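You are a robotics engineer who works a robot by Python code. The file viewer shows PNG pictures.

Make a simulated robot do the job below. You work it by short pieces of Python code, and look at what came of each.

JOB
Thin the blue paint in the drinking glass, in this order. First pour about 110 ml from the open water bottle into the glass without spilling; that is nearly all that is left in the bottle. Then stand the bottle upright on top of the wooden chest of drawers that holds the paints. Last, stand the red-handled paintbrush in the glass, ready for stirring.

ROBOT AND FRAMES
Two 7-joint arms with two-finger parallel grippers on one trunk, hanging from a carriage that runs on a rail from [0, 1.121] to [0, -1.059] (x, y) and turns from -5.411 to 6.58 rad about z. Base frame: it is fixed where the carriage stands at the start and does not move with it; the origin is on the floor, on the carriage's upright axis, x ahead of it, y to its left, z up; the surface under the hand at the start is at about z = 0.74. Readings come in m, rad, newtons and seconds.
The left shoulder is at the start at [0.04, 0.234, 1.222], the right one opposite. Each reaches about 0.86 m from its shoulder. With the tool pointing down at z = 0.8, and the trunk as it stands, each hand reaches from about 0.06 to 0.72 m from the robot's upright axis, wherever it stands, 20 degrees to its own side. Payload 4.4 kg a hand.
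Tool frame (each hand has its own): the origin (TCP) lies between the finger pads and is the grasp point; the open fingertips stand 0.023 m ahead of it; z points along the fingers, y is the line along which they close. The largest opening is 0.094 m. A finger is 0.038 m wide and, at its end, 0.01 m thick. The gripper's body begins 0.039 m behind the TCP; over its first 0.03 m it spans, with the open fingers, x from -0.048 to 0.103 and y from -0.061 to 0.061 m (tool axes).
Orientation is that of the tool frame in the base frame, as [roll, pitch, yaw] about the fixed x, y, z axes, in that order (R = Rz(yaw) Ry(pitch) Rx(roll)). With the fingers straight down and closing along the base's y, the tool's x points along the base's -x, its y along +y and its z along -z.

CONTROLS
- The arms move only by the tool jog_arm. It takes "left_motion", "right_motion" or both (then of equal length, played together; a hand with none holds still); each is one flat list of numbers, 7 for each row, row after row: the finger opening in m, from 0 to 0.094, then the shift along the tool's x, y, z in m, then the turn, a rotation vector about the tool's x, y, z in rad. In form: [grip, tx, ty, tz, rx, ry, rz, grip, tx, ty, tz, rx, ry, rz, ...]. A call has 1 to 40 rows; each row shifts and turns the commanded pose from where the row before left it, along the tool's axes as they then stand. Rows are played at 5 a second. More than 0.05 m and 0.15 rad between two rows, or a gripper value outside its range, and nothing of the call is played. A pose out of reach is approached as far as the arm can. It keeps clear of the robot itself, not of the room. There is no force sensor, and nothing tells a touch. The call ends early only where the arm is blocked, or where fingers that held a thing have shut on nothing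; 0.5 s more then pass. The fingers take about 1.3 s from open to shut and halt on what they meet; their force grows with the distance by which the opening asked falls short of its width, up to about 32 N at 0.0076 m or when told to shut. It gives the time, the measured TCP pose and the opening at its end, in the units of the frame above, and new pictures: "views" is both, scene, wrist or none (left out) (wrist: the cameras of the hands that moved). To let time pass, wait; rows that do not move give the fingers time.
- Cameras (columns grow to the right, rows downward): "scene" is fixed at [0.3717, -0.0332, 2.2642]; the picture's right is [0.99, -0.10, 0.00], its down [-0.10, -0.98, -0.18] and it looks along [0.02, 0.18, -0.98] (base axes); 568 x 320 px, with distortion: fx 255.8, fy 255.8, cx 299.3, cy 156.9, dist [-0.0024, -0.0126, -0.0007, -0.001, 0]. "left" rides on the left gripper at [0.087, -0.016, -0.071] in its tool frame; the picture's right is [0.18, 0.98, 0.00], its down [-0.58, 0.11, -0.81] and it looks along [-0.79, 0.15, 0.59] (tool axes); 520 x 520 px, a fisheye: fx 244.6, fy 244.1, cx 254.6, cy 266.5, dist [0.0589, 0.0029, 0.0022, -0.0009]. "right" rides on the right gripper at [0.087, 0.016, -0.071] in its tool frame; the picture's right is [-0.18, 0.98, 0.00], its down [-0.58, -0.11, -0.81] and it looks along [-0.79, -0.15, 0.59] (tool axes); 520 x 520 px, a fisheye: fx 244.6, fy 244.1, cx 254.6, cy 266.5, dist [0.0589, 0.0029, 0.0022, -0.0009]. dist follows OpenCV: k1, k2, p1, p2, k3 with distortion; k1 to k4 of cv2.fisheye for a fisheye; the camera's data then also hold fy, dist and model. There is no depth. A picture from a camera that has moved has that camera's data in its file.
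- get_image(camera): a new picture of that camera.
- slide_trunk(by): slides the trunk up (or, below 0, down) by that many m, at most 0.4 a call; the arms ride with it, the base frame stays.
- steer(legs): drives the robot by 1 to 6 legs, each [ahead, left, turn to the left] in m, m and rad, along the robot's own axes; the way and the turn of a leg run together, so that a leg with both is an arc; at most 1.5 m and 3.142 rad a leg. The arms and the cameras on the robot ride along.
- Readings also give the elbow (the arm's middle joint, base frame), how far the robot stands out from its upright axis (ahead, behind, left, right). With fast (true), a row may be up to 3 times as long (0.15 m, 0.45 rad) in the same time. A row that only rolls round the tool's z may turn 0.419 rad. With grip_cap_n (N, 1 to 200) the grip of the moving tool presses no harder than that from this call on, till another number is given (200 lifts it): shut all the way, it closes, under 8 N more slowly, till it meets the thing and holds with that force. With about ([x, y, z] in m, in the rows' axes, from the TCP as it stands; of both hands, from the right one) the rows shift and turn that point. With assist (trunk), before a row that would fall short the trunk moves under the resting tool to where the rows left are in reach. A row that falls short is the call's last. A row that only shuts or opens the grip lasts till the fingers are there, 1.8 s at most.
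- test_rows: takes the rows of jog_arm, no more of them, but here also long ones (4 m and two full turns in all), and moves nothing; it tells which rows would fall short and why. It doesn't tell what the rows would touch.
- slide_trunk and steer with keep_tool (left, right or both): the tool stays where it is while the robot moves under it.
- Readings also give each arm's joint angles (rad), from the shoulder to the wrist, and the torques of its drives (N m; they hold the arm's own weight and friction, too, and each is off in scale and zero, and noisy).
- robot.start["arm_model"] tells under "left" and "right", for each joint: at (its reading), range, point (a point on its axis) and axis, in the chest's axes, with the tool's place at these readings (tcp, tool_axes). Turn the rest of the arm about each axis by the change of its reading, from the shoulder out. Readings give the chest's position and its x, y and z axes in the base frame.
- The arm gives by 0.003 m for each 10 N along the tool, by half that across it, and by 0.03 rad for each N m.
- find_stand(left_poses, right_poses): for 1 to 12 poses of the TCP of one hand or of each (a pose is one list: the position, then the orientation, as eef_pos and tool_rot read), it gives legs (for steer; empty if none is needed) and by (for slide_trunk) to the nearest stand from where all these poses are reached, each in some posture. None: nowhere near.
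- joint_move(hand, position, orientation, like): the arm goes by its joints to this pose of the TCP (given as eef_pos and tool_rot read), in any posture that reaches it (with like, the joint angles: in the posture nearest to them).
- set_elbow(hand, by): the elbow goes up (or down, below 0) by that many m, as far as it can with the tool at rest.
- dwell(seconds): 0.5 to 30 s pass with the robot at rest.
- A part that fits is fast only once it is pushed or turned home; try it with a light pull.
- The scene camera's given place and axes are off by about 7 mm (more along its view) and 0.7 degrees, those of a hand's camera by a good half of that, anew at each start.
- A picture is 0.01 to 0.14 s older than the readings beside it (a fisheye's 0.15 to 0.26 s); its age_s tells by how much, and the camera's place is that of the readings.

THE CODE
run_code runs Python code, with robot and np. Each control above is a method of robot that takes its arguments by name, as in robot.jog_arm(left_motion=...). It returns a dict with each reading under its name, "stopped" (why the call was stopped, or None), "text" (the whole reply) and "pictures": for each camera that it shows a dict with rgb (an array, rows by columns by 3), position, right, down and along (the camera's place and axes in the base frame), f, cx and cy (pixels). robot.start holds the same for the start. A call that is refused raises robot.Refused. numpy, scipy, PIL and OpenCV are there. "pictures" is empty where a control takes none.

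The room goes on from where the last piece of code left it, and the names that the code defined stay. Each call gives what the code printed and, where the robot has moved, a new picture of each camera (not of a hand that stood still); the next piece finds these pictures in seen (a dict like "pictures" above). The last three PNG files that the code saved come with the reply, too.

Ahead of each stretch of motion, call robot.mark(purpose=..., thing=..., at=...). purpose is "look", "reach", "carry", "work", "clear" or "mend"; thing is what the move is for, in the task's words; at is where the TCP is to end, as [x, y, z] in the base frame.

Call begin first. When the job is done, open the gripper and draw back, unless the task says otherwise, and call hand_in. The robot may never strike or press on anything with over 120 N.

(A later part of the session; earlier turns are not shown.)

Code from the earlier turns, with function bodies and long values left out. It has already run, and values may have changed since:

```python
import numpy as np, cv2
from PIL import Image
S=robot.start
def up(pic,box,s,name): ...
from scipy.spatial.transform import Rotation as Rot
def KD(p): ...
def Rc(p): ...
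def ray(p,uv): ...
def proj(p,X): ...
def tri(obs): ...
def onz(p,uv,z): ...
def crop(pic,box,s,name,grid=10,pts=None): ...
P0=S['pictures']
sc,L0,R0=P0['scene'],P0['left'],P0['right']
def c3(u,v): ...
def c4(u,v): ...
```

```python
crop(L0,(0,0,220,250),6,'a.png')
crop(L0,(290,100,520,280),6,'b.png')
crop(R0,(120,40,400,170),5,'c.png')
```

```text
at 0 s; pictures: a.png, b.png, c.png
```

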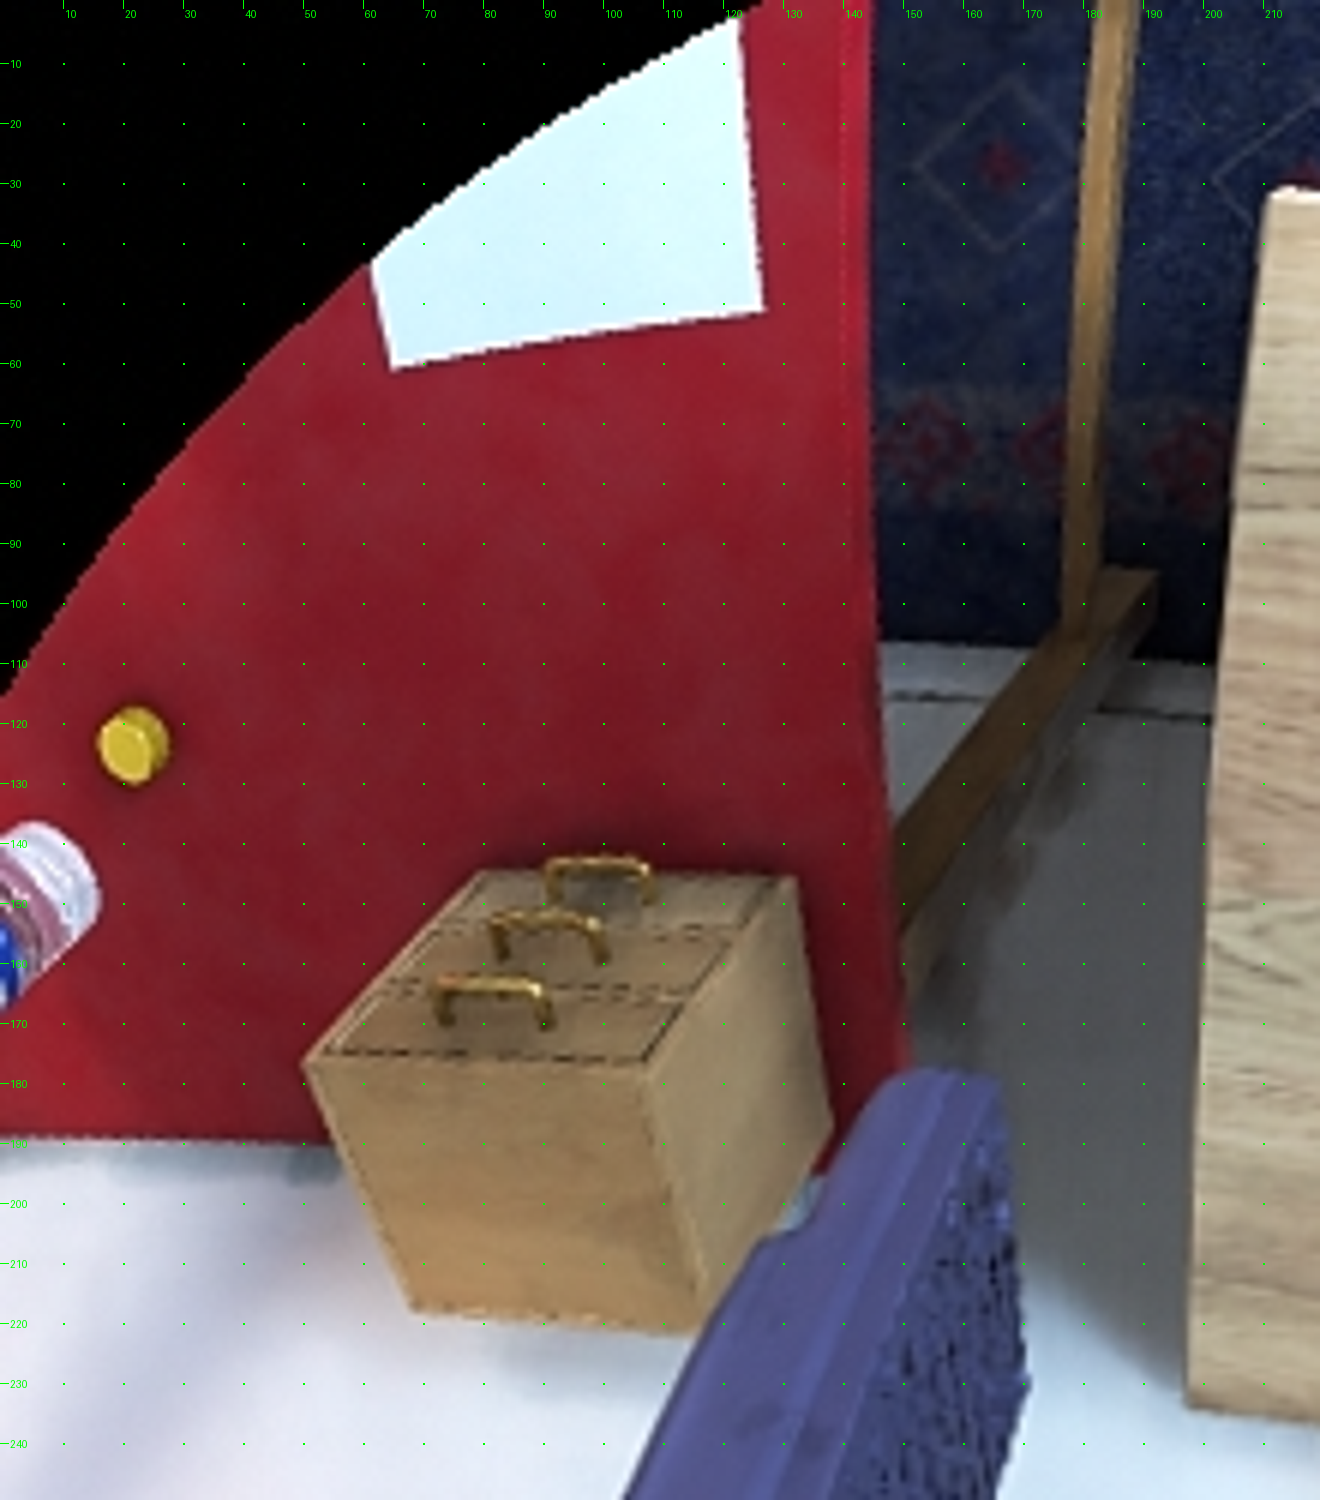

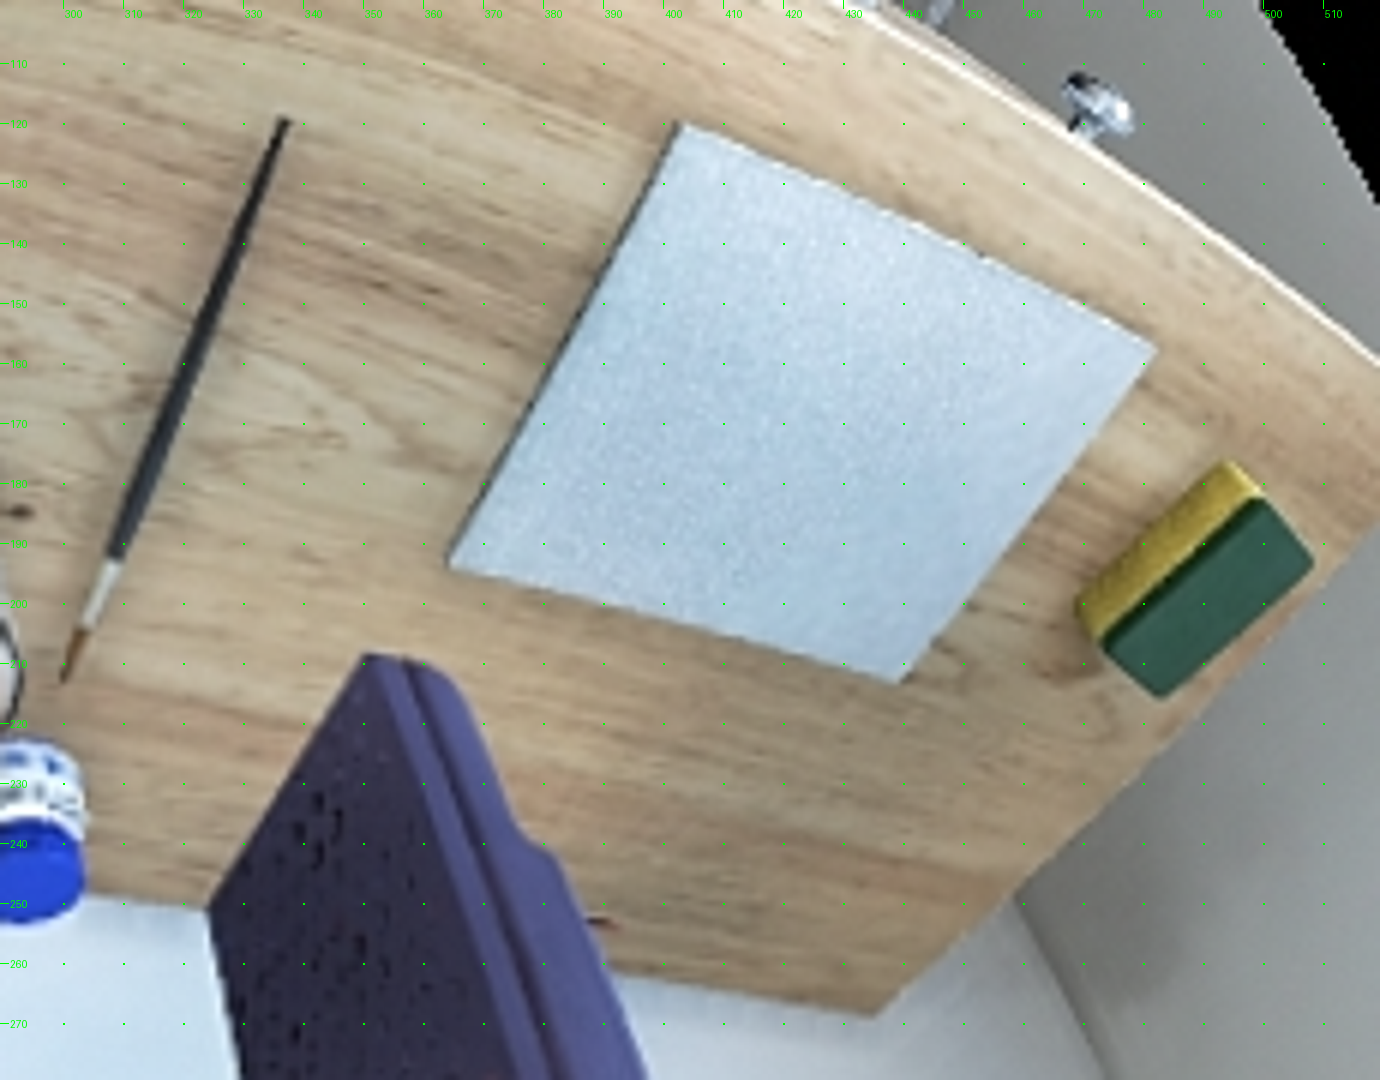

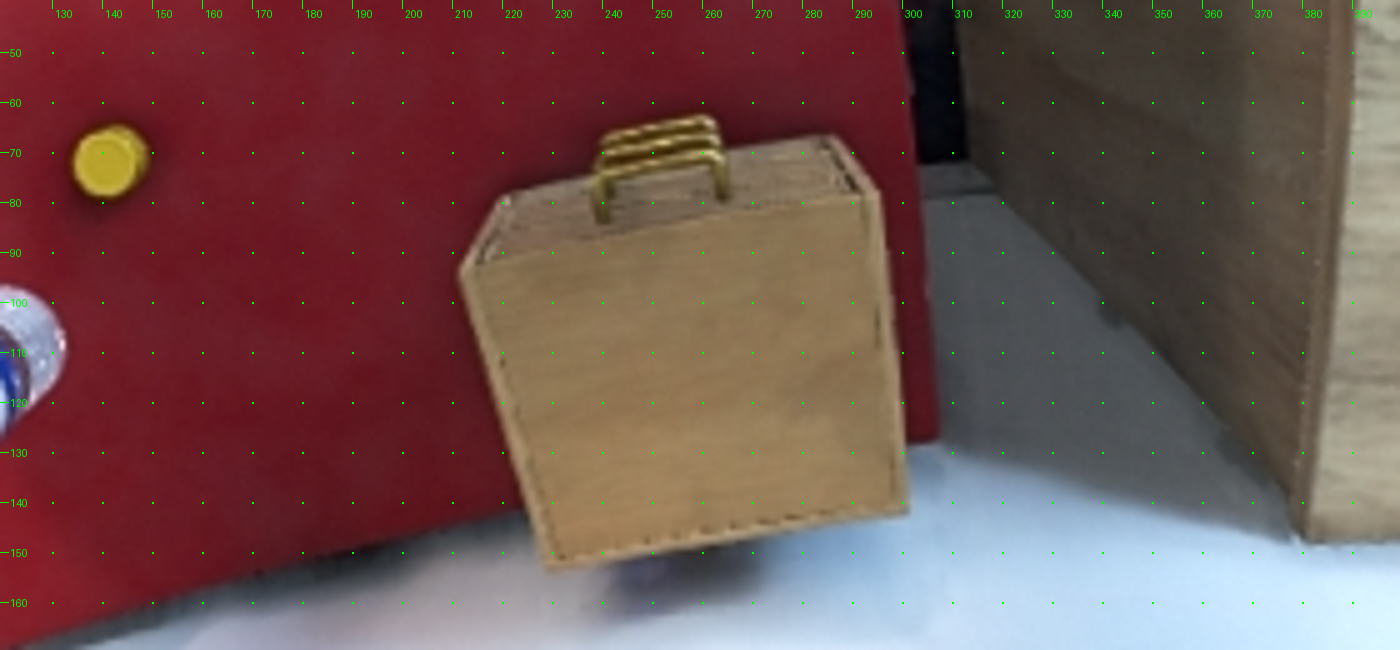

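```python
from scipy.optimize import least_squares
np.set_printoptions(precision=4,suppress=True,linewidth=160)
PICS={'s0':('scene',sc),'L0':('left',L0),'R0':('right',R0)}
def cp(box,s,X,Y): return (box[0]+X/s-.5,box[1]+Y/s-.5)
sa=lambda X,Y:cp((250,5),12,X,Y); sb=lambda X,Y:cp((250,75),12,X,Y); s_c=lambda X,Y:cp((230,160),8,X,Y)
la=lambda X,Y:cp((0,0),6,X,Y); lb=lambda X,Y:cp((290,100),6,X,Y); lc=lambda X,Y:cp((230,160),10,X,Y)
ra=lambda X,Y:cp((120,40),5,X,Y); rb=lambda X,Y:cp((420,40),9,X,Y)
OBS={
'ylid':({'s0':sb(1022,441),'L0':lc(263,822),'R0':rb(320,843)},'lid'),
'blid':({'s0':sb(997,263),'L0':lc(645,869),'R0':rb(591,855)},'lid'),
'cBR':({'s0':sb(1183,757),'L0':la(1186,1409),'R0':ra(1308,541)},'chest'),
'cFR':({'s0':sb(240,860),'L0':la(1268,184)},'chest'),
'cBL':({'s0':sa(971,130),'L0':lb(877,1018)},'chest'),
'cl1':({'s0':sa(657,944),'L0':lb(447,566)},'cloth'),
'cl2':({'s0':sa(591,510),'L0':lb(902,685)},'cloth'),
'cl3':({'s0':sa(240,555),'L0':lb(1159,349)},'cloth'),
'pp1':({'s0':s_c(427,145),'L0':la(764,310)},'table'),
'pp2':({'s0':s_c(461,350),'L0':la(391,371)},'table'),
'cap':({'s0':s_c(674,572),'L0':la(125,751),'R0':ra(105,166)},None),
'm1':({'s0':s_c(963,308),'L0':la(412,1312),'R0':ra(546,573)},'mini'),
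'm2':({'L0':la(302,1062),'R0':ra(459,273)},'mini'),
'm3':({'L0':la(651,1066),'R0':ra(881,192)},'mini'),
'm4':({'L0':la(796,876),'R0':ra(836,134)},'table'),
'm5':({'L0':la(480,870),'R0':ra(502,195),'s0':s_c(745,332)},'table'),
'bferr':({'L0':lc(737,450),'R0':rb(558,441)},None),
'bferr2':({'L0':lc(792,335),'s0':sb(740,332)},None),
'knot':({'s0':sb(367,626),'L0':c3(813,257)},'chest'),
}
CORR={k:np.zeros(6) for k in ['scene','left','right']}
def fix(p,cam,c=None):
    c=CORR[cam] if c is None else c
    q=dict(p); R=Rc(p); U,_,V=np.linalg.svd(R); R=U@V
    q['position']=np.array(p['position'])+R@c[:3]; R2=R@Rot.from_rotvec(c[3:]).as_matrix()
    q['right'],q['down'],q['along']=R2.T; return q
def bundle(verbose=True):
    global PTS,PL
    names=list(OBS); planes=sorted({v[1] for v in OBS.values() if v[1]})
    X0=[tri([(fix(PICS[k][1],PICS[k][0]),uv) for k,uv in OBS[n][0].items()])[0] for n in names]
    z0=[np.mean([X0[i][2] for i,n in enumerate(names) if OBS[n][1]==pl]) for pl in planes]
    cams=list(CORR); hp=[k for k in PICS if PICS[k][0]!='scene']
    x0=np.concatenate([CORR[c] for c in cams]+[z0]+X0+[np.zeros(6*len(hp))])
    def unpack(x):
        C={c:x[6*i:6*i+6] for i,c in enumerate(cams)}; z=dict(zip(planes,x[18:18+len(planes)])); o=18+len(planes)
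        X=x[o:o+3*len(names)].reshape(-1,3); E=dict(zip(hp,x[o+3*len(names):].reshape(-1,6))); return C,z,X,E
    def res(x,rep=False):
        C,z,X,E=unpack(x); r=[]
        F={k:fix(p,c,C[c]+E.get(k,0)) for k,(c,p) in PICS.items()}
        for k in F:
            idx=[i for i,n in enumerate(names) if k in OBS[n][0]]
            if not idx: continue
            e=proj(F[k],X[idx])-np.array([OBS[names[i]][0][k] for i in idx]); r+=list(e.ravel()/0.4)
            if rep: print(k,'rms',np.sqrt((e**2).mean()).round(2),{names[i]:tuple(np.round(q,1).tolist()) for i,q in zip(idx,e) if abs(q).max()>0.8})
        for i,n in enumerate(names):
            if OBS[n][1]: r.append((X[i][2]-z[OBS[n][1]])/0.0007)
        for c in cams:
            s=(np.array([.005,.005,.008,.008,.008,.008]) if c=='scene' else np.array([.0025,.0025,.0035,.0045,.0045,.0045]))
            r+=list(C[c]/s)
        for k in hp: r+=list(E[k]/np.array([.0005]*3+[.0012]*3))
        return np.array(r)
    s=least_squares(res,x0,loss='soft_l1',f_scale=2,x_scale=0.001)
    C,PL,X,E=unpack(s.x); CORR.update({k:v.copy() for k,v in C.items()}); PTS=dict(zip(names,X))
    sd=np.sqrt(np.diag(np.linalg.inv(s.jac.T@s.jac)))
    res(s.x,True); print(CORR); print({k:round(float(v),4) for k,v in PL.items()},sd[18:18+len(planes)])
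    if verbose:
        for n in names: print(n,PTS[n])
bundle()
```

```text
s0 rms 0.23 {}
L0 rms 0.15 {}
R0 rms 0.18 {}
{'scene': array([ 0.002 , -0.003 ,  0.0003,  0.0084,  0.0049, -0.0021]), 'left': array([ 0.0004,  0.0009, -0.0004, -0.002 ,  0.0003, -0.0069]), 'right': array([-0.0012, -0.0012,  0.    ,  0.0034, -0.0012,  0.0048])}
{'chest': 0.8364, 'cloth': 0.8442, 'lid': 0.8987, 'mini': 0.8673, 'table': 0.7261} [0.0049 0.0056 0.0044 0.0045 0.0055]
ylid [0.6341 0.4729 0.8989]
blid [0.6332 0.5628 0.8985]
cBR [0.7017 0.3307 0.8365]
cFR [0.2469 0.3297 0.8363]
cBL [0.7022 1.1426 0.8364]
cl1 [0.4856 0.6879 0.8442]
cl2 [0.4773 0.932  0.8442]
cl3 [0.2958 0.9244 0.8442]
pp1 [0.2998 0.1481 0.7262]
pp2 [ 0.3118 -0.0037  0.7261]
cap [ 0.4527 -0.179   0.7387]
m1 [ 0.6569 -0.0119  0.8672]
m2 [ 0.5257 -0.0112  0.8674]
m3 [0.5238 0.1417 0.8672]
m4 [0.524  0.1416 0.7261]
m5 [ 0.5239 -0.0109  0.7262]
bferr [0.5451 0.5612 0.8482]
bferr2 [0.5128 0.563  0.8486]
knot [0.3189 0.4353 0.8364]
at 0 s; pictures: none, as the robot has not moved
```

```python
def F(k): return fix(PICS[k][1],PICS[k][0])
def circ(c,r,n=72):
    t=np.linspace(0,2*np.pi,n,endpoint=False); return np.array(c)+r*np.stack([np.cos(t),np.sin(t),0*t],1)
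def fitcirc(obs,x0,z=None):
    def res(x):
        zz=x[2] if z is None else z
        return [np.linalg.norm(onz(p,uv,zz)[:2]-x[:2])-x[3] for p,uv in obs]+[0 if z is None else x[2]-z]
    s=least_squares(res,x0,x_scale=.001); return s.x,np.abs(s.fun).max()
rimL=[lc(*a) for a in [(203,540),(225,470),(290,412),(420,378),(540,395),(610,455),(634,530),(600,625),(520,680),(370,693),(290,672),(225,615)]]
rimR=[rb(*a) for a in [(483,265),(440,320),(410,400),(405,470),(425,540),(470,582),(520,595),(590,575),(650,523),(675,490)]]
GL,e=fitcirc([(F('L0'),u) for u in rimL]+[(F('R0'),u) for u in rimR],[.5,.47,.95,.04]); print('rim',GL,e)
print('paint',fitcirc([(F('L0'),lc(*u)) for u in [(245,330),(265,395),(320,440),(410,458),(500,437),(550,385),(565,320)]]+[(F('R0'),rb(*u)) for u in [(478,310),(465,380),(420,435),(350,455),(460,240)]],[.5,.47,.89,.03]))
rc=lambda X,Y:cp((60,80),10,X,Y)
B,e=fitcirc([(F('R0'),rc(*u)) for u in [(570,178),(620,170),(680,192),(720,240),(733,295),(715,355)]]+[(F('L0'),la(*u)) for u in [(10,826),(45,822),(85,850),(101,895),(90,930)]],[.5,-.25,.73,.03],z=PL['table']+.004); print('base',B,e)
for z in [.9,.92,.93,.94,.95,.96]:
    print(z,'mouth',onz(F('R0'),rc(195,670),z),'ring',onz(F('R0'),rc(220,645),z),onz(F('s0'),s_c(825,750),z))
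for z in [.78,.8,.82,.84,.85,.86]:
    print(z,'label top',fitcirc([(F('R0'),rc(*u)) for u in [(355,335),(420,328),(490,365),(540,440),(552,510),(450,598),(380,578),(320,520),(298,460)]],[.5,-.25,.73,.03],z=z))
for z in [.76,.77,.78,.79,.8]:
    print(z,'label bot',fitcirc([(F('R0'),rc(*u)) for u in [(490,245),(550,252),(610,300),(642,370),(635,430),(520,515),(450,490),(395,420),(380,360)]],[.5,-.25,.73,.03],z=z))
z=PL['chest']+.005
print('red brush',onz(F('s0'),sa(1037,918),z),onz(F('s0'),sa(1015,815),z),onz(F('s0'),sa(955,550),z),onz(F('L0'),lb(615,924),z),onz(F('R0'),rb(705,922),z),onz(F('R0'),rb(772,922),z),onz(F('R0'),rb(845,922),z))
print('black brush',onz(F('L0'),lb(285,118),z),onz(F('L0'),lb(63,685),z))
print('lamp base',onz(F('R0'),(8,187),PL['table']+.02))
print('wall foot',onz(F('L0'),la(1000,648),0),onz(F('R0'),ra(945,162),0))
pts=np.concatenate([proj(F('L0'),circ(GL[:3],GL[3])),proj(F('L0'),circ([GL[0],GL[1],PL['chest']],.034))])
crop(L0,(230,160,320,260),10,'a.png',pts=pts)
```

```text
rim [0.5188 0.4793 0.9307 0.0399] 0.0009151056270689448
paint (array([0.5198, 0.4795, 0.8651, 0.032 ]), np.float64(0.0016030760450594927))
base [ 0.5172 -0.2689  0.7301  0.0317] 0.0028953991689179143
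0.9 mouth [ 0.5274 -0.306   0.9   ] ring [ 0.5248 -0.2964  0.9   ] [ 0.5257 -0.2794  0.9   ]
0.92 mouth [ 0.5228 -0.2883  0.92  ] ring [ 0.5203 -0.2791  0.92  ] [ 0.5235 -0.2757  0.92  ]
0.93 mouth [ 0.5204 -0.2794  0.93  ] ring [ 0.518  -0.2705  0.93  ] [ 0.5224 -0.2739  0.93  ]
0.94 mouth [ 0.5181 -0.2706  0.94  ] ring [ 0.5157 -0.2618  0.94  ] [ 0.5213 -0.2721  0.94  ]
0.95 mouth [ 0.5158 -0.2617  0.95  ] ring [ 0.5135 -0.2532  0.95  ] [ 0.5202 -0.2702  0.95  ]
0.96 mouth [ 0.5135 -0.2529  0.96  ] ring [ 0.5112 -0.2446  0.96  ] [ 0.5191 -0.2684  0.96  ]
0.78 label top (array([ 0.531 , -0.3142,  0.78  ,  0.0362]), np.float64(0.001231114987937855))
0.8 label top (array([ 0.5272, -0.3   ,  0.8   ,  0.0349]), np.float64(0.0011873977211583411))
0.82 label top (array([ 0.5234, -0.2858,  0.82  ,  0.0336]), np.float64(0.0011436830744287405))
0.84 label top (array([ 0.5197, -0.2715,  0.84  ,  0.0323]), np.float64(0.0010999671700723905))
0.85 label top (array([ 0.5178, -0.2644,  0.85  ,  0.0317]), np.float64(0.0010781109591187325))
0.86 label top (array([ 0.5159, -0.2573,  0.86  ,  0.0311]), np.float64(0.0010562536003621281))
0.76 label bot (array([ 0.524 , -0.2926,  0.76  ,  0.0367]), np.float64(0.0013469838241736767))
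0.77 label bot (array([ 0.5223, -0.2861,  0.77  ,  0.0361]), np.float64(0.0013238887244823722))
0.78 label bot (array([ 0.5206, -0.2796,  0.78  ,  0.0355]), np.float64(0.0013007952475057385))
0.79 label bot (array([ 0.5189, -0.2731,  0.79  ,  0.0348]), np.float64(0.0012776994079957))
0.8 label bot (array([ 0.5172, -0.2666,  0.8   ,  0.0342]), np.float64(0.0012546074229569937))
red brush [0.6771 0.6854 0.8414] [0.6733 0.7423 0.8414] [0.6618 0.8928 0.8414] [0.6602 0.8944 0.8414] [0.6788 0.6801 0.8414] [0.6769 0.7091 0.8414] [0.6746 0.742  0.8414]
black brush [0.3467 0.5613 0.8414] [0.5794 0.5664 0.8414]
lamp base [ 0.5678 -0.8518  0.7461]
wall foot [0.678 0.017 0.   ] [0.6835 0.3094 0.    ]
at 0 s; pictures: a.png
```

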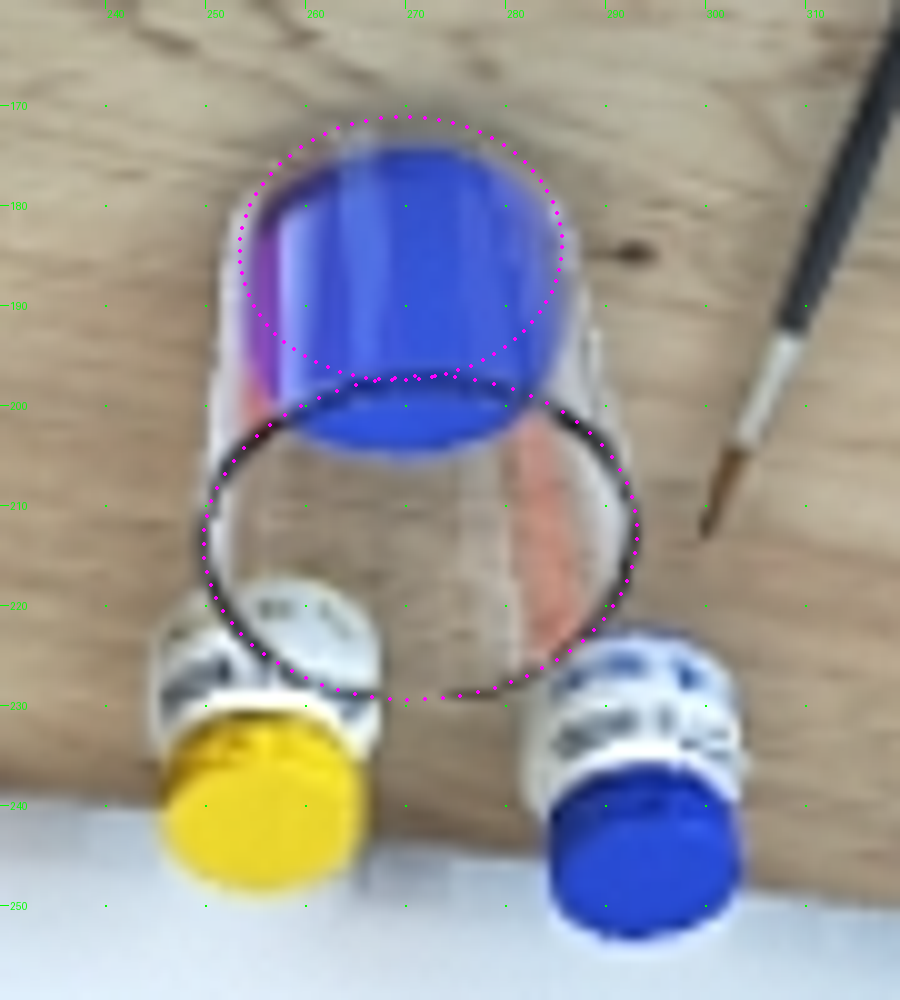

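```python
def vline(obs):
    A=[];b=[]
    for p,uv in obs:
        o,d=ray(p,uv); n=np.array([-d[1],d[0]]); n/=np.linalg.norm(n); A.append(n); b.append(n@o[:2])
    return np.linalg.lstsq(np.array(A),np.array(b),rcond=None)[0]
print('corner',vline([(F('s0'),sa(876,10)),(F('s0'),sa(868,90)),(F('L0'),lb(1020,903)),(F('L0'),lb(1108,1075))]))
print('table back edge',[onz(F('R0'),ra(*u),PL['table']) for u in [(0,648),(300,557),(510,512),(938,440)]])
print('table front',onz(F('s0'),s_c(90,470),PL['table']),onz(F('s0'),s_c(135,1270),PL['table']))
print('left wall foot',onz(F('s0'),(200,69),0),onz(F('s0'),(40,86),0))
AM=S['arm_model']
def fk(h,q,chest=(0,0,1.2221),allp=False):
    m=AM[h]; R=np.eye(3); t=np.zeros(3); pts=[]; axs=[]
    for i in range(7):
        a=np.array(m['axis'][i]); a=a/np.linalg.norm(a); p=np.array(m['point'][i])
        pts.append(R@p+t+chest); axs.append(R@a)
        Ri=Rot.from_rotvec(a*(q[i]-m['at'][i])).as_matrix()
        t=R@(p-Ri@p)+t; R=R@Ri
    P=R@np.array(m['tcp'])+t+chest; Rt=R@np.array(m['tool_axes']).T
    return (P,Rt,np.array(pts),np.array(axs)) if allp else (P,Rt)
def ik(h,P,Rt,q0,chest=(0,0,1.2221),it=60):
    q=np.array(q0,float); rg=np.array(AM[h]['range'])
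    for k in range(it):
        p,R,pts,axs=fk(h,q,chest,True)
        e=np.concatenate([P-p,0.3*Rot.from_matrix(Rt@R.T).as_rotvec()])
        if np.linalg.norm(e)<1e-4: break
        J=np.concatenate([np.cross(axs,p-pts).T,0.3*axs.T])
        for rep in range(2):
            dq=J.T@np.linalg.solve(J@J.T+1e-4*np.eye(6),e)
            bad=((q<=rg[:,0]+1e-6)&(dq<0))|((q>=rg[:,1]-1e-6)&(dq>0))
            if not bad.any(): break
            J[:,bad]=0
        dq*=min(1,0.3/np.abs(dq).max()); q=np.clip(q+dq,rg[:,0],rg[:,1])
    return q,np.linalg.norm(e)
def RT(rpy): return Rot.from_euler('xyz',rpy).as_matrix()
def Rx(a): return Rot.from_rotvec([np.radians(a),0,0]).as_matrix()
def Ry(a): return Rot.from_rotvec([0,np.radians(a),0]).as_matrix()
def Rz(a): return Rot.from_rotvec([0,0,np.radians(a)]).as_matrix()
Rup=np.array([[0,0,1.],[0,-1,0],[1,0,0]]).T  # columns: x up, y -Y, z +X
Rdn=np.array([[0,0,-1.],[0,1,0],[1,0,0]]).T
rng=np.random.default_rng(0)
def sols(h,P,Rt,chest,n=25):
    rg=np.array(AM[h]['range']); out=[]
    for i in range(n):
        q,e=ik(h,np.array(P),Rt,rng.uniform(rg[:,0],rg[:,1]),chest)
        if e<1e-3: out.append((q,fk(h,q,chest,True)[2][3],np.min(np.minimum(q-rg[:,0],rg[:,1]-q))))
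    out.sort(key=lambda a:a[1][2]); return out
for yaw in [0,25]:
  for pit in [0,20]:
    print('yaw',yaw,'pitch',pit)
    for q,el,mg in sols('right',[.518,-.27,.82],Rz(yaw)@Ry(pit)@Rup,(0,0,1.2221),14): print(q.round(2),el.round(2),round(mg,2))
```

```text
corner [0.7018 1.3943]
table back edge [array([ 0.6827, -0.3743,  0.7261]), array([ 0.6827, -0.1701,  0.7261]), array([ 0.6856, -0.0504,  0.7261]), array([0.6845, 0.1746, 0.7261])]
table front [ 0.0348 -0.0621  0.7261] [ 0.0332 -0.5987  0.7261]
left wall foot [-0.433   1.3634  0.    ] [-1.9837  1.3519  0.    ]
yaw 0 pitch 0
[-0.11  0.08  0.02  1.69 -2.34  0.01 -0.72] [ 0.03 -0.26  0.85] 0.48
[-0.11  0.09  0.01  1.69 -0.05 -0.01 -3.  ] [ 0.03 -0.27  0.85] 0.0
[-0.11  0.09  0.01  1.69  2.86  0.01  0.37] [ 0.03 -0.27  0.85] 0.0
[ 0.01  0.54 -0.52  1.69 -1.34 -0.53 -1.29] [ 0.07 -0.41  0.89] 0.82
[ 1.2   0.67 -2.39  1.69 -0.73 -1.52 -0.65] [ 0.32 -0.45  1.09] 0.18
[ 1.29 -0.4   2.57  1.69 -2.65  1.7  -2.56] [ 0.37 -0.1   1.1 ] 0.0
[ 1.29 -0.4   2.57  1.69 -2.65  1.7  -2.56] [ 0.37 -0.1   1.1 ] 0.0
[ 1.29 -0.4   2.57  1.69 -2.65  1.7  -2.56] [ 0.37 -0.1   1.1 ] 0.0
yaw 0 pitch 20
[-0.08  0.01  0.09  1.83  0.18 -0.54  2.98] [ 0.04 -0.24  0.85] 0.03
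[-0.08  0.02  0.08  1.83  0.16 -0.54  3.  ] [ 0.04 -0.25  0.85] 0.0
[-0.07 -0.09  0.18  1.83 -2.86  0.57 -0.38] [ 0.05 -0.21  0.85] 0.01
[-0.06 -0.11  0.2   1.83 -2.84  0.57 -0.41] [ 0.05 -0.2   0.85] 0.02
[-0.04  0.4  -0.28  1.83  2.86  0.57  0.7 ] [ 0.06 -0.37  0.87] 0.0
[-0.04  0.42 -0.3   1.83  2.84  0.57  0.75] [ 0.06 -0.38  0.88] 0.02
[ 0.06  0.61 -0.53  1.83 -0.46 -0.66 -2.03] [ 0.09 -0.43  0.91] 0.68
[ 1.31  0.75 -2.36  1.83  2.68  1.23  2.34] [ 0.31 -0.47  1.13] 0.18
yaw 25 pitch 0
[ 0.24 -0.4   0.89  1.61  1.17 -1.26  1.46] [ 0.14 -0.11  0.88] 0.0
[-0.03  0.51 -0.29  1.61  2.74 -0.21  0.87] [ 0.06 -0.41  0.89] 0.12
[ 0.01  0.61 -0.43  1.61 -2.86 -0.2   0.28] [ 0.07 -0.44  0.91] 0.0
[ 0.02  0.62 -0.43  1.61 -2.84 -0.2   0.27] [ 0.07 -0.44  0.91] 0.02
[ 0.52  0.92 -1.32  1.61  1.51  0.66  2.61] [ 0.17 -0.51  1.01] 0.39
[ 1.17 -0.37  2.32  1.61  0.21 -1.92  0.71] [ 0.36 -0.12  1.06] 0.03
[ 1.27  0.74 -2.49  1.61 -1.17 -1.25 -0.41] [ 0.31 -0.47  1.11] 0.08
yaw 25 pitch 20
[ 0.2  -0.37  0.74  1.76 -2.38  1.25 -1.36] [ 0.13 -0.12  0.88] 0.03
[ 0.23 -0.4   0.79  1.76  0.74 -1.28  1.75] [ 0.14 -0.11  0.88] 0.0
[ 0.1   0.76 -0.55  1.76 -2.85  0.23  0.43] [ 0.09 -0.48  0.94] 0.01
[ 0.1   0.76 -0.56  1.76 -2.86  0.23  0.43] [ 0.1  -0.48  0.94] 0.0
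[ 0.23  0.87 -0.78  1.76  2.86  0.23  1.13] [ 0.12 -0.51  0.97] 0.0
[ 0.24  0.88 -0.81  1.76  2.8   0.24  1.2 ] [ 0.12 -0.51  0.98] 0.06
[ 0.71  1.   -1.48  1.76 -0.89 -0.45 -1.1 ] [ 0.19 -0.53  1.05] 0.75
[ 0.84  1.01 -1.66  1.76 -0.93 -0.52 -1.  ] [ 0.21 -0.53  1.07] 0.75
[ 0.93  1.   -1.79  1.76  2.2   0.56  2.21] [ 0.22 -0.53  1.08] 0.67
[ 1.13  0.96 -2.07  1.76  2.18  0.67  2.34] [ 0.25 -0.52  1.11] 0.5
[ 1.37 -0.34  2.45  1.76 -0.16 -1.67  0.58] [ 0.39 -0.13  1.13] 0.06
[ 1.36  0.84 -2.42  1.76  2.2   0.84  2.52] [ 0.29 -0.5   1.14] 0.15
at 0 s; pictures: none, as the robot has not moved
```

```python
CMD={h:(np.array(S[h+'_eef_pos']),RT([np.pi,0,np.pi])) for h in ['left','right']}
def ease(n,a=.25):
    t=(np.arange(n)+.5)/n; v=np.minimum(1,np.minimum(t,1-t)/a); v=np.sin(v*np.pi/2); s=np.cumsum(v); return s/s[-1]
def bez(C,s):
    C=[np.array(c,float) for c in C]
    while len(C)>1: C=[a*(1-s)+b*s for a,b in zip(C[:-1],C[1:])]
    return C[0]
def rows(h,path):
    P,R=CMD[h]; out=[]
    for g,p,r in path:
        out+= [float(g)]+[float(v) for v in R.T@(p-P)]+[float(v) for v in Rot.from_matrix(R.T@r).as_rotvec()]; P,R=p,r
    return out
def stat(rw):
    a=np.array(rw).reshape(-1,7); return len(a),np.linalg.norm(a[:,1:4],axis=1).max().round(4),np.linalg.norm(a[:,4:],axis=1).max().round(3)
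def slerp(A,B,s): return A@Rot.from_rotvec(Rot.from_matrix(A.T@B).as_rotvec()*s).as_matrix()
LAST=S
def report(r):
    global LAST; LAST=r
    print('stopped',r['stopped'],'clock',r['clock'],'robot',r['robot x, y, heading'],'chest',r['chest position'])
    for h in ['left','right']:
        print(h,r[h+'_eef_pos'],'dP',np.array(r[h+'_eef_pos'])-CMD[h][0],'dR',Rot.from_matrix(RT(r[h+'_tool_rot'])@CMD[h][1].T).as_rotvec(),'w',r[h+'_width'],'\n   q',r[h+'_joint angles'],'elbow',r[h+'_elbow'],'tq',r[h+'_joint torques'])
def go(left=None,right=None,**kw):
    a={}
    if left: a['left_motion']=rows('left',left)
    if right: a['right_motion']=rows('right',right)
    r=robot.jog_arm(**a,**kw)
    if left: CMD['left']=(left[-1][1],left[-1][2])
    if right: CMD['right']=(right[-1][1],right[-1][2])
    report(r)
    if r['stopped']: print(r['text'])
    return r
def simq(h,path,q0,chest,every=3):
    q=np.array(q0)
    for i,(g,p,r) in enumerate(path):
        q,e=ik(h,p,r,q,chest)
        if i%every==0 or i==len(path)-1: print(i,p.round(3),q.round(2),fk(h,q,chest,True)[2][3].round(2),round(e,4))
    return q
Pa,Ra=CMD['right']; ax=np.array([1,0,-1.])/2**.5
path=[(.094,bez([Pa,[.44,-.10,1.17],[.38,-.27,.98],[.40,-.27,.84]],s),Rot.from_rotvec(ax*np.pi*s).as_matrix()@Ra) for s in ease(27,.2)]
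print(path[-1][2],stat(rows('right',path)))
simq('right',path,S['right_joint angles'],(0,0,1.2221))
t=robot.test_rows(right_motion=rows('right',path)); print(t['text'])
```

```text
[[ 0. -0.  1.]
 [-0. -1. -0.]
 [ 1. -0. -0.]] (27, np.float64(0.0286), np.float64(0.136))
0 [0.511 0.068 1.271] [ 1.79  0.04 -1.26  1.3  -1.43  1.92 -1.81] [ 0.4  -0.22  1.31] 0.0001
3 [0.493 0.025 1.243] [ 1.68  0.24 -1.2   1.6  -1.43  1.77 -1.54] [ 0.41 -0.3   1.27] 0.0
6 [ 0.467 -0.039  1.194] [ 1.48  0.54 -1.12  1.97 -1.53  1.5  -1.23] [ 0.38 -0.4   1.21] 0.0
9 [ 0.444 -0.1    1.139] [ 1.22  0.83 -1.04  2.24 -1.72  1.18 -0.98] [ 0.3  -0.49  1.14] 0.0
12 [ 0.424 -0.155  1.08 ] [ 0.87  1.1  -0.97  2.4  -2.04  0.78 -0.71] [ 0.2  -0.56  1.11] 0.0
15 [ 0.409 -0.202  1.019] [ 0.33  1.2  -0.74  2.42 -2.68  0.43 -0.15] [ 0.11 -0.58  1.08] 0.0
18 [ 0.4   -0.238  0.958] [-0.29  0.84 -0.22  2.33 -2.86  0.3  -0.14] [-0.   -0.51  0.97] 0.0
21 [ 0.396 -0.262  0.898] [-0.44  0.45 -0.07  2.18 -2.86  0.14 -0.2 ] [-0.07 -0.39  0.9 ] 0.0
24 [ 0.399 -0.27   0.85 ] [-0.44  0.15  0.02  2.04 -2.86  0.03 -0.19] [-0.09 -0.29  0.87] 0.0
26 [ 0.4  -0.27  0.84] [-0.43  0.08  0.04  2.   -2.86  0.   -0.19] [-0.09 -0.27  0.87] 0.0001
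every row is in reach
at 0 s; pictures: scene
```

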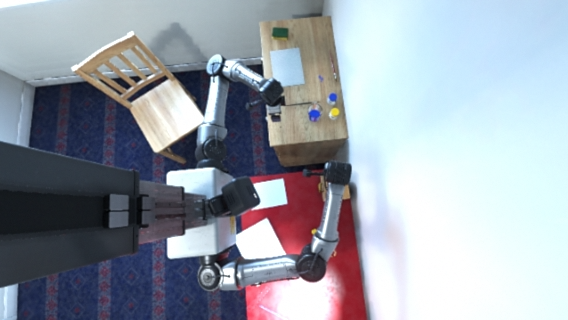

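```python
def pathA(n=30):
    return [(.094,bez([Pa,[.52,-.06,1.22],[.38,-.27,1.06],[.405,-.27,.85]],s),Ry(-90*(1-(1-s)**1.6))@Ra@Rz(180*s)) for s in ease(n,.2)]
path=pathA(32)
print(stat(rows('right',path)))
q=simq('right',path,S['right_joint angles'],(0,0,1.2221))
print(robot.test_rows(right_motion=rows('right',path))['text'])
def line(P0,R0,P1,R1,n,g0,g1=None,a=.3):
    g1=g0 if g1 is None else g1
    return [(g0+(g1-g0)*s,np.array(P0)*(1-s)+np.array(P1)*s,slerp(R0,R1,s)) for s in ease(n,a)]
q=simq('right',line(path[-1][1],Rup,[.514,-.27,.825],Rup,6,0),q,(0,0,1.2221),10)
q=simq('right',line([.514,-.27,.825],Rup,[.514,-.27,1.0],Rup,6,0),q,(0,0,1.2221),10)
q=simq('right',line([.514,-.27,1.0],Rup,[.514,.34-.45,1.0],Rup,6,0),q,(0,0,1.2221),10)
q2=simq('right',line([.514,-.11,1.0],Rup,[.514,-.11,1.02],Rx(-115)@Rup,10,0),q,(0,0,1.2221),10)
q2=simq('right',line([.514,-.11,1.0],Rup,[.37,-.04,.935],Rz(25)@Rup,10,0),q,(0,0,1.2221),10)
```

```text
(32, np.float64(0.023), np.float64(0.142))
0 [0.512 0.069 1.272] [ 1.8   0.03 -1.27  1.29 -1.44  1.93 -1.82] [ 0.4  -0.22  1.32] 0.0
3 [0.512 0.044 1.261] [ 1.79  0.13 -1.3   1.47 -1.54  1.86 -1.58] [ 0.4  -0.25  1.31] 0.0
6 [ 0.505 -0.002  1.236] [ 1.77  0.3  -1.34  1.78 -1.73  1.77 -1.16] [ 0.4  -0.32  1.3 ] 0.0
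9 [ 0.491 -0.052  1.204] [ 1.71  0.46 -1.39  2.07 -1.99  1.73 -0.73] [ 0.38 -0.37  1.28] 0.0
12 [ 0.472 -0.101  1.165] [ 1.6   0.62 -1.43  2.32 -2.31  1.74 -0.33] [ 0.36 -0.43  1.24] 0.0
15 [ 0.452 -0.149  1.12 ] [ 1.42  0.78 -1.49  2.5  -2.72  1.73  0.01] [ 0.33 -0.47  1.18] 0.0
18 [ 0.433 -0.191  1.07 ] [ 2.12  0.43 -2.57  2.51 -2.86  1.57  1.23] [ 0.35 -0.38  1.38] 0.0304
21 [ 0.416 -0.227  1.014] [ 1.92  0.33 -2.57  2.51 -2.86  1.9   1.7 ] [ 0.39 -0.34  1.32] 0.0825
24 [ 0.405 -0.253  0.953] [ 1.77  0.29 -2.57  2.42 -2.86  2.01  2.09] [ 0.4  -0.33  1.27] 0.1295
27 [ 0.402 -0.267  0.891] [ 1.62  0.27 -2.57  2.25 -2.86  2.01  2.45] [ 0.41 -0.32  1.21] 0.1654
30 [ 0.405 -0.27   0.853] [ 1.51  0.24 -2.57  2.12 -2.86  2.01  2.67] [ 0.41 -0.31  1.17] 0.1782
31 [ 0.405 -0.27   0.85 ] [ 1.51  0.24 -2.57  2.11 -2.86  2.01  2.69] [ 0.41 -0.31  1.17] 0.1788
right hand would fall short: row 17, 18, 19, 20, 21, 22, 23, 24, 25, 26, 27, 28, 29, 30, 31 (row 17: joint 4 at its end (1 is at the shoulder); short by 0.011 m and 0.052 rad; another posture of the arm reaches the last pose; with assist the robot looks for a place from which the rows are in reach)
0 [ 0.415 -0.27   0.848] [ 1.5   0.23 -2.57  2.09 -2.86  2.01  2.69] [ 0.41 -0.3   1.17] 0.1778
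5 [ 0.514 -0.27   0.825] [ 1.49  0.23 -2.57  1.78 -2.86  1.77  2.62] [ 0.41 -0.3   1.17] 0.1757
0 [ 0.514 -0.27   0.84 ] [ 1.53  0.24 -2.57  1.83 -2.86  1.78  2.62] [ 0.41 -0.31  1.18] 0.1728
5 [ 0.514 -0.27   1.   ] [ 1.93  0.37 -2.57  2.22 -2.86  1.75  2.52] [ 0.38 -0.35  1.32] 0.1359
0 [ 0.514 -0.256  1.   ] [ 1.92  0.33 -2.57  2.21 -2.86  1.77  2.54] [ 0.39 -0.34  1.32] 0.1285
5 [ 0.514 -0.11   1.   ] [ 1.86  0.03 -2.57  2.11 -2.86  1.85  2.65] [ 0.41 -0.23  1.3 ] 0.0524
0 [ 0.514 -0.11   1.001] [ 1.86  0.03 -2.57  2.11 -2.86  1.85  2.59] [ 0.41 -0.23  1.3 ] 0.0522
9 [ 0.514 -0.11   1.02 ] [ 1.91  0.04 -2.57  2.14 -2.86  1.84  0.65] [ 0.4  -0.23  1.32] 0.0465
0 [ 0.509 -0.108  0.998] [ 1.85  0.02 -2.57  2.12 -2.86  1.86  2.66] [ 0.41 -0.23  1.3 ] 0.0544
9 [ 0.37  -0.04   0.935] [ 1.8  -0.34 -2.57  2.31 -2.86  2.01  2.78] [ 0.38 -0.09  1.27] 0.103
at 0 s; pictures: scene
```

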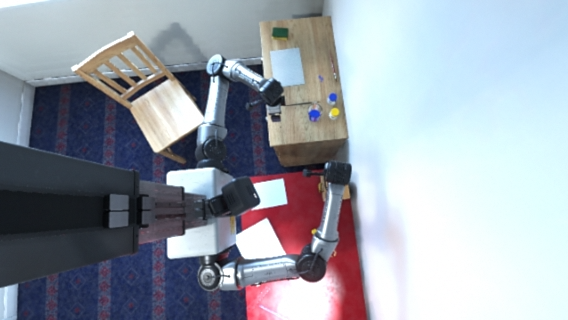

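```python
def family(h,P,Rt,chest,q0,n=40,step=.08):
    # self-motion family with limits ignored
    rg0=AM[h]['range']; AM[h]['range']=[[-9,9]]*7; out=[]
    q00,e=ik(h,np.array(P),Rt,q0,chest)
    for sg in [-1,1]:
        q=q00.copy(); prev=None
        for i in range(n):
            p,R,pts,axs=fk(h,q,chest,True); J=np.concatenate([np.cross(axs,p-pts).T,axs.T]); v=np.linalg.svd(J)[2][-1]
            v=v*np.sign(v[2])*sg if prev is None else v*np.sign(v@prev); prev=v
            out.append((sg*i,q.copy(),pts[3])); q,e=ik(h,np.array(P),Rt,q+v*step,chest)
    AM[h]['range']=rg0; rg=np.array(rg0); out.sort(key=lambda a:a[0])
    return [(q,el,np.min(np.minimum(q-rg[:,0],rg[:,1]-q))) for i,q,el in out]
for Y in [.45,.55]:
 for dz in [0,.08,.15]:
  for yaw in [0,12,25]:
    d=Rz(yaw)@np.array([0,1.,0]); P=GL[:3]+np.array([0,0,.03+.06])-d*.125
    f=family('right',P,Rz(yaw)@Rx(-115)@Rup,(0,Y,1.2221+dz),[.7,.9,-1.4,1.9,-1.2,-.6,-2.6],18,.1)
    ok=[a for a in f if a[2]>0.03]; b=max(f,key=lambda a:a[2])
    print(Y,dz,yaw,'best',b[0].round(2),b[1].round(2),round(b[2],2),'elbow z range',[round(ok[0][1][2],2),round(ok[-1][1][2],2)] if ok else None)
```

```text
0.45 0 0 best [ 1.69  0.32 -2.38  2.12 -0.15 -1.8  -2.84] [0.4  0.12 1.24] 0.16 elbow z range [np.float64(1.25), np.float64(1.21)]
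0.45 0 12 best [ 1.71  0.4  -2.41  2.06 -0.34 -1.53 -2.83] [0.39 0.09 1.25] 0.15 elbow z range [np.float64(1.27), np.float64(1.22)]
0.45 0 25 best [ 1.68  0.5  -2.35  1.97 -0.56 -1.2  -2.81] [0.38 0.06 1.24] 0.19 elbow z range [np.float64(1.27), np.float64(1.2)]
0.45 0.08 0 best [ 1.47  0.32 -2.37  1.95 -0.31 -1.79 -2.85] [0.4  0.12 1.24] 0.15 elbow z range [np.float64(1.26), np.float64(1.22)]
0.45 0.08 12 best [ 1.49  0.39 -2.38  1.9  -0.48 -1.52 -2.83] [0.39 0.09 1.25] 0.17 elbow z range [np.float64(1.27), np.float64(1.23)]
0.45 0.08 25 best [ 1.46  0.48 -2.3   1.81 -0.71 -1.2  -2.79] [0.38 0.06 1.24] 0.21 elbow z range [np.float64(1.28), np.float64(1.2)]
0.45 0.15 0 best [ 1.32  0.28 -2.4   1.77 -0.38 -1.76 -2.79] [0.39 0.13 1.26] 0.17 elbow z range [np.float64(1.28), np.float64(1.23)]
0.45 0.15 12 best [ 1.31  0.38 -2.34  1.72 -0.6  -1.48 -2.81] [0.38 0.1  1.26] 0.2 elbow z range [np.float64(1.29), np.float64(1.22)]
0.45 0.15 25 best [ 1.27  0.45 -2.25  1.63 -0.83 -1.17 -2.74] [0.37 0.07 1.25] 0.26 elbow z range [np.float64(1.29), np.float64(1.19)]
0.55 0 0 best [ 1.68  0.65 -2.42  2.19 -0.39 -1.64 -2.91] [0.35 0.11 1.23] 0.1 elbow z range [np.float64(1.26), np.float64(1.22)]
0.55 0 12 best [ 1.69  0.73 -2.41  2.11 -0.56 -1.34 -2.87] [0.33 0.08 1.23] 0.13 elbow z range [np.float64(1.26), np.float64(1.21)]
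0.55 0 25 best [ 1.64  0.81 -2.3   1.99 -0.77 -0.99 -2.79] [0.32 0.06 1.22] 0.21 elbow z range [np.float64(1.25), np.float64(1.17)]
0.55 0.08 0 best [ 1.5   0.59 -2.44  2.03 -0.49 -1.67 -2.83] [0.36 0.13 1.25] 0.13 elbow z range [np.float64(1.26), np.float64(1.22)]
0.55 0.08 12 best [ 1.47  0.69 -2.35  1.95 -0.69 -1.35 -2.83] [0.34 0.09 1.25] 0.17 elbow z range [np.float64(1.27), np.float64(1.22)]
0.55 0.08 25 best [ 1.41  0.76 -2.23  1.83 -0.93 -1.02 -2.73] [0.32 0.08 1.24] 0.27 elbow z range [np.float64(1.28), np.float64(1.17)]
0.55 0.15 0 best [ 1.31  0.55 -2.39  1.84 -0.58 -1.64 -2.79] [0.35 0.14 1.26] 0.18 elbow z range [np.float64(1.28), np.float64(1.23)]
0.55 0.15 12 best [ 1.28  0.65 -2.3   1.77 -0.8  -1.34 -2.77] [0.33 0.11 1.26] 0.23 elbow z range [np.float64(1.29), np.float64(1.21)]
0.55 0.15 25 best [ 1.23  0.7  -2.17  1.65 -1.05 -1.03 -2.65] [0.32 0.09 1.25] 0.35 elbow z range [np.float64(1.3), np.float64(1.13)]
at 0 s; pictures: none, as the robot has not moved
```

```python
C0=(0,0,1.2221)
Rg=Rz(5)@Rup; Bc=np.array([.518,-.27,.828]); Ppre=Bc-Rg[:,2]*.10+[0,0,.01]
f=family('right',Ppre,Rg,C0,[0,.6,-.6,2,-1.2,-.6,-1.3],10,.12)
for a in f[::2]: print(a[0].round(2),a[1].round(2),round(a[2],2))
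qg=min(f,key=lambda a:abs(a[1][2]-.93))[0]
q0=np.array(S['right_joint angles'])
for s in np.linspace(0,1,11):
    p,R,pts,_=fk('right',q0*(1-s)+qg*s,C0,True); print(round(s,1),'tcp',p.round(3),'z',R[:,2].round(2),'cam',(p+R@[.1,.016,-.07]).round(2),'wrist',pts[5].round(2),'elbow',pts[3].round(2))
q=simq('right',line(Ppre,Rg,Bc,Rg,6,0),qg,C0,10)
q=simq('right',line(Bc,Rg,[.47,-.2,1.05],Rz(20)@Rup,10,0),q,C0,10)
q=simq('right',line([.47,-.2,1.05],Rz(20)@Rup,[.42,.56-.47,1.0],Rz(45)@Rup,10,0),q,C0,10)
q2=simq('right',line([.42,.09,1.0],Rz(45)@Rup,[.43,.09,1.02],Rz(45)@Rx(115)@Rup,10,0),q,C0,10)
q2=simq('right',line([.42,.09,1.0],Rz(45)@Rup,[.36,-.05,.935],Rz(35)@Rup,10,0),q,C0,10)
q2=simq('right',line([.36,-.05,.935],Rz(35)@Rup,[.29,-.10,.945],Rz(35)@Rup,10,0),q2,C0,10)
```

```text
[ 0.3   1.   -1.29  1.96 -1.25 -1.08 -1.03] [ 0.11 -0.53  1.01] 0.56
[ 0.17  0.97 -1.12  1.96 -1.28 -1.   -1.07] [ 0.09 -0.53  0.99] 0.56
[ 0.04  0.93 -0.95  1.96 -1.31 -0.9  -1.1 ] [ 0.07 -0.52  0.98] 0.56
[-0.07  0.87 -0.78  1.96 -1.35 -0.8  -1.13] [ 0.04 -0.51  0.96] 0.56
[-0.17  0.79 -0.62  1.96 -1.39 -0.69 -1.17] [ 0.02 -0.49  0.95] 0.56
[-0.22  0.74 -0.55  1.96 -1.41 -0.62 -1.19] [ 0.   -0.48  0.94] 0.56
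[-0.29  0.64 -0.41  1.96 -1.45 -0.49 -1.22] [-0.02 -0.45  0.92] 0.56
[-0.34  0.52 -0.27  1.96 -1.5  -0.35 -1.26] [-0.04 -0.41  0.9 ] 0.56
[-0.37  0.39 -0.15  1.96 -1.55 -0.2  -1.28] [-0.06 -0.37  0.89] 0.56
[-0.38  0.28 -0.06  1.96 -1.65 -0.07 -1.25] [-0.06 -0.34  0.88] 0.56
0.0 tcp [0.513 0.071 1.272] z [ 0. -0. -1.] cam [0.41 0.09 1.34] wrist [0.51 0.07 1.43] elbow [ 0.4  -0.21  1.32]
0.1 tcp [0.526 0.088 1.208] z [-0.11  0.31 -0.94] cam [0.44 0.09 1.29] wrist [0.54 0.04 1.36] elbow [ 0.42 -0.24  1.24]
0.2 tcp [0.535 0.096 1.156] z [-0.16  0.59 -0.79] cam [0.46 0.08 1.25] wrist [0.56 0.   1.28] elbow [ 0.41 -0.27  1.17]
0.3 tcp [0.543 0.093 1.111] z [-0.14  0.81 -0.58] cam [0.47 0.06 1.21] wrist [ 0.57 -0.04  1.2 ] elbow [ 0.39 -0.29  1.1 ]
0.4 tcp [0.551 0.075 1.069] z [-0.02  0.94 -0.35] cam [0.49 0.04 1.17] wrist [ 0.55 -0.08  1.13] elbow [ 0.35 -0.32  1.03]
0.5 tcp [0.557 0.042 1.026] z [ 0.18  0.97 -0.16] cam [ 0.5  -0.    1.12] wrist [ 0.53 -0.12  1.05] elbow [ 0.31 -0.34  0.98]
0.6 tcp [ 0.556 -0.007  0.98 ] z [ 0.41  0.91 -0.02] cam [ 0.5  -0.06  1.08] wrist [ 0.49 -0.15  0.98] elbow [ 0.25 -0.37  0.94]
0.7 tcp [ 0.543 -0.068  0.935] z [0.63 0.77 0.04] cam [ 0.48 -0.12  1.03] wrist [ 0.44 -0.19  0.93] elbow [ 0.18 -0.39  0.91]
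0.8 tcp [ 0.515 -0.136  0.892] z [0.82 0.57 0.05] cam [ 0.45 -0.18  0.99] wrist [ 0.38 -0.23  0.88] elbow [ 0.12 -0.42  0.9 ]
0.9 tcp [ 0.473 -0.208  0.859] z [0.94 0.33 0.03] cam [ 0.41 -0.24  0.96] wrist [ 0.32 -0.26  0.85] elbow [ 0.05 -0.44  0.91]
1.0 tcp [ 0.418 -0.279  0.838] z [1.   0.09 0.  ] cam [ 0.35 -0.3   0.94] wrist [ 0.26 -0.29  0.84] elbow [-0.01 -0.46  0.93]
0 [ 0.427 -0.278  0.837] [-0.23  0.68 -0.48  1.94 -1.42 -0.55 -1.21] [-0.   -0.46  0.92] 0.0
5 [ 0.518 -0.27   0.828] [ 0.01  0.58 -0.52  1.71 -1.36 -0.45 -1.24] [ 0.07 -0.43  0.9 ] 0.0
0 [ 0.516 -0.268  0.835] [ 0.01  0.59 -0.52  1.74 -1.32 -0.45 -1.28] [ 0.07 -0.43  0.9 ] 0.0
9 [ 0.47 -0.2   1.05] [ 0.32  0.94 -0.74  2.36 -0.42 -0.73 -1.87] [ 0.14 -0.52  1.  ] 0.0
0 [ 0.468 -0.19   1.048] [ 0.33  0.92 -0.76  2.36 -0.42 -0.73 -1.89] [ 0.14 -0.52  1.  ] 0.0
9 [0.42 0.09 1.  ] [ 0.51  0.33 -1.18  2.1  -0.46 -0.68 -2.15] [ 0.23 -0.33  0.91] 0.0
0 [0.42  0.09  1.001] [ 0.49  0.33 -1.17  2.1  -0.44 -0.67 -2.12] [ 0.22 -0.33  0.91] 0.0001
9 [0.43 0.09 1.02] [ 0.1  -0.02 -0.68  2.11  0.18 -0.64 -1.23] [ 0.1  -0.21  0.85] 0.0001
0 [0.418 0.085 0.998] [ 0.5   0.34 -1.18  2.11 -0.47 -0.68 -2.15] [ 0.22 -0.33  0.91] 0.0001
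9 [ 0.36  -0.05   0.935] [ 0.06  0.62 -0.97  2.27 -0.87 -0.54 -1.93] [ 0.08 -0.43  0.9 ] 0.0
0 [ 0.358 -0.052  0.935] [ 0.05  0.63 -0.97  2.28 -0.87 -0.54 -1.93] [ 0.07 -0.43  0.9 ] 0.0
9 [ 0.29  -0.1    0.945] [-0.21  0.78 -0.87  2.44 -1.08 -0.5  -1.79] [ 0.   -0.48  0.94] 0.0
at 0 s; pictures: none, as the robot has not moved
```

```python
HP=np.array([[x,y,z] for x in(-.019,.019) for y in(-.06,.06) for z in(.023,-.01)]+[[x,y,-.039] for x in(-.048,.103) for y in(-.061,0,.061)])
for Pp in [[.38,-.283,.92],[.36,-.285,.90],[.36,-.285,.94],[.38,-.283,.97],[.35,-.285,.87]]:
    f=family('right',Pp,Rg,C0,[-.2,.8,-.6,2.2,-1.2,-.6,-1.3],12,.1)
    qg,el,mg=min(f,key=lambda a:abs(a[1][1]+.49))
    cl=9
    for s in np.linspace(0,1,61):
        p,R=fk('right',q0*(1-s)+qg*s,C0); W=p+HP@R.T
        cl=min(cl,np.hypot(np.linalg.norm(W[:,:2]-Bc[:2],axis=1),np.maximum(0,W[:,2]-.93)).min()-.033)
    print(Pp,qg.round(2),el.round(2),round(mg,2),'clear',round(cl,3))
```

```text
[0.38, -0.283, 0.92] [-0.41  0.79 -0.35  2.26 -1.13 -0.61 -1.5 ] [-0.04 -0.49  0.96] 0.25 clear 0.003
[0.36, -0.285, 0.9] [-0.48  0.77 -0.34  2.24 -1.29 -0.59 -1.37] [-0.06 -0.49  0.96] 0.28 clear 0.016
[0.36, -0.285, 0.94] [-0.49  0.79 -0.28  2.35 -1.09 -0.61 -1.55] [-0.06 -0.5   0.97] 0.16 clear 0.02
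[0.38, -0.283, 0.97] [-0.42  0.78 -0.24  2.4  -0.86 -0.61 -1.76] [-0.04 -0.49  0.96] 0.11 clear 0.033
[0.35, -0.285, 0.87] [-0.49  0.76 -0.39  2.16 -1.45 -0.61 -1.22] [-0.06 -0.48  0.96] 0.35 clear 0.02
at 0 s; pictures: none, as the robot has not moved
```

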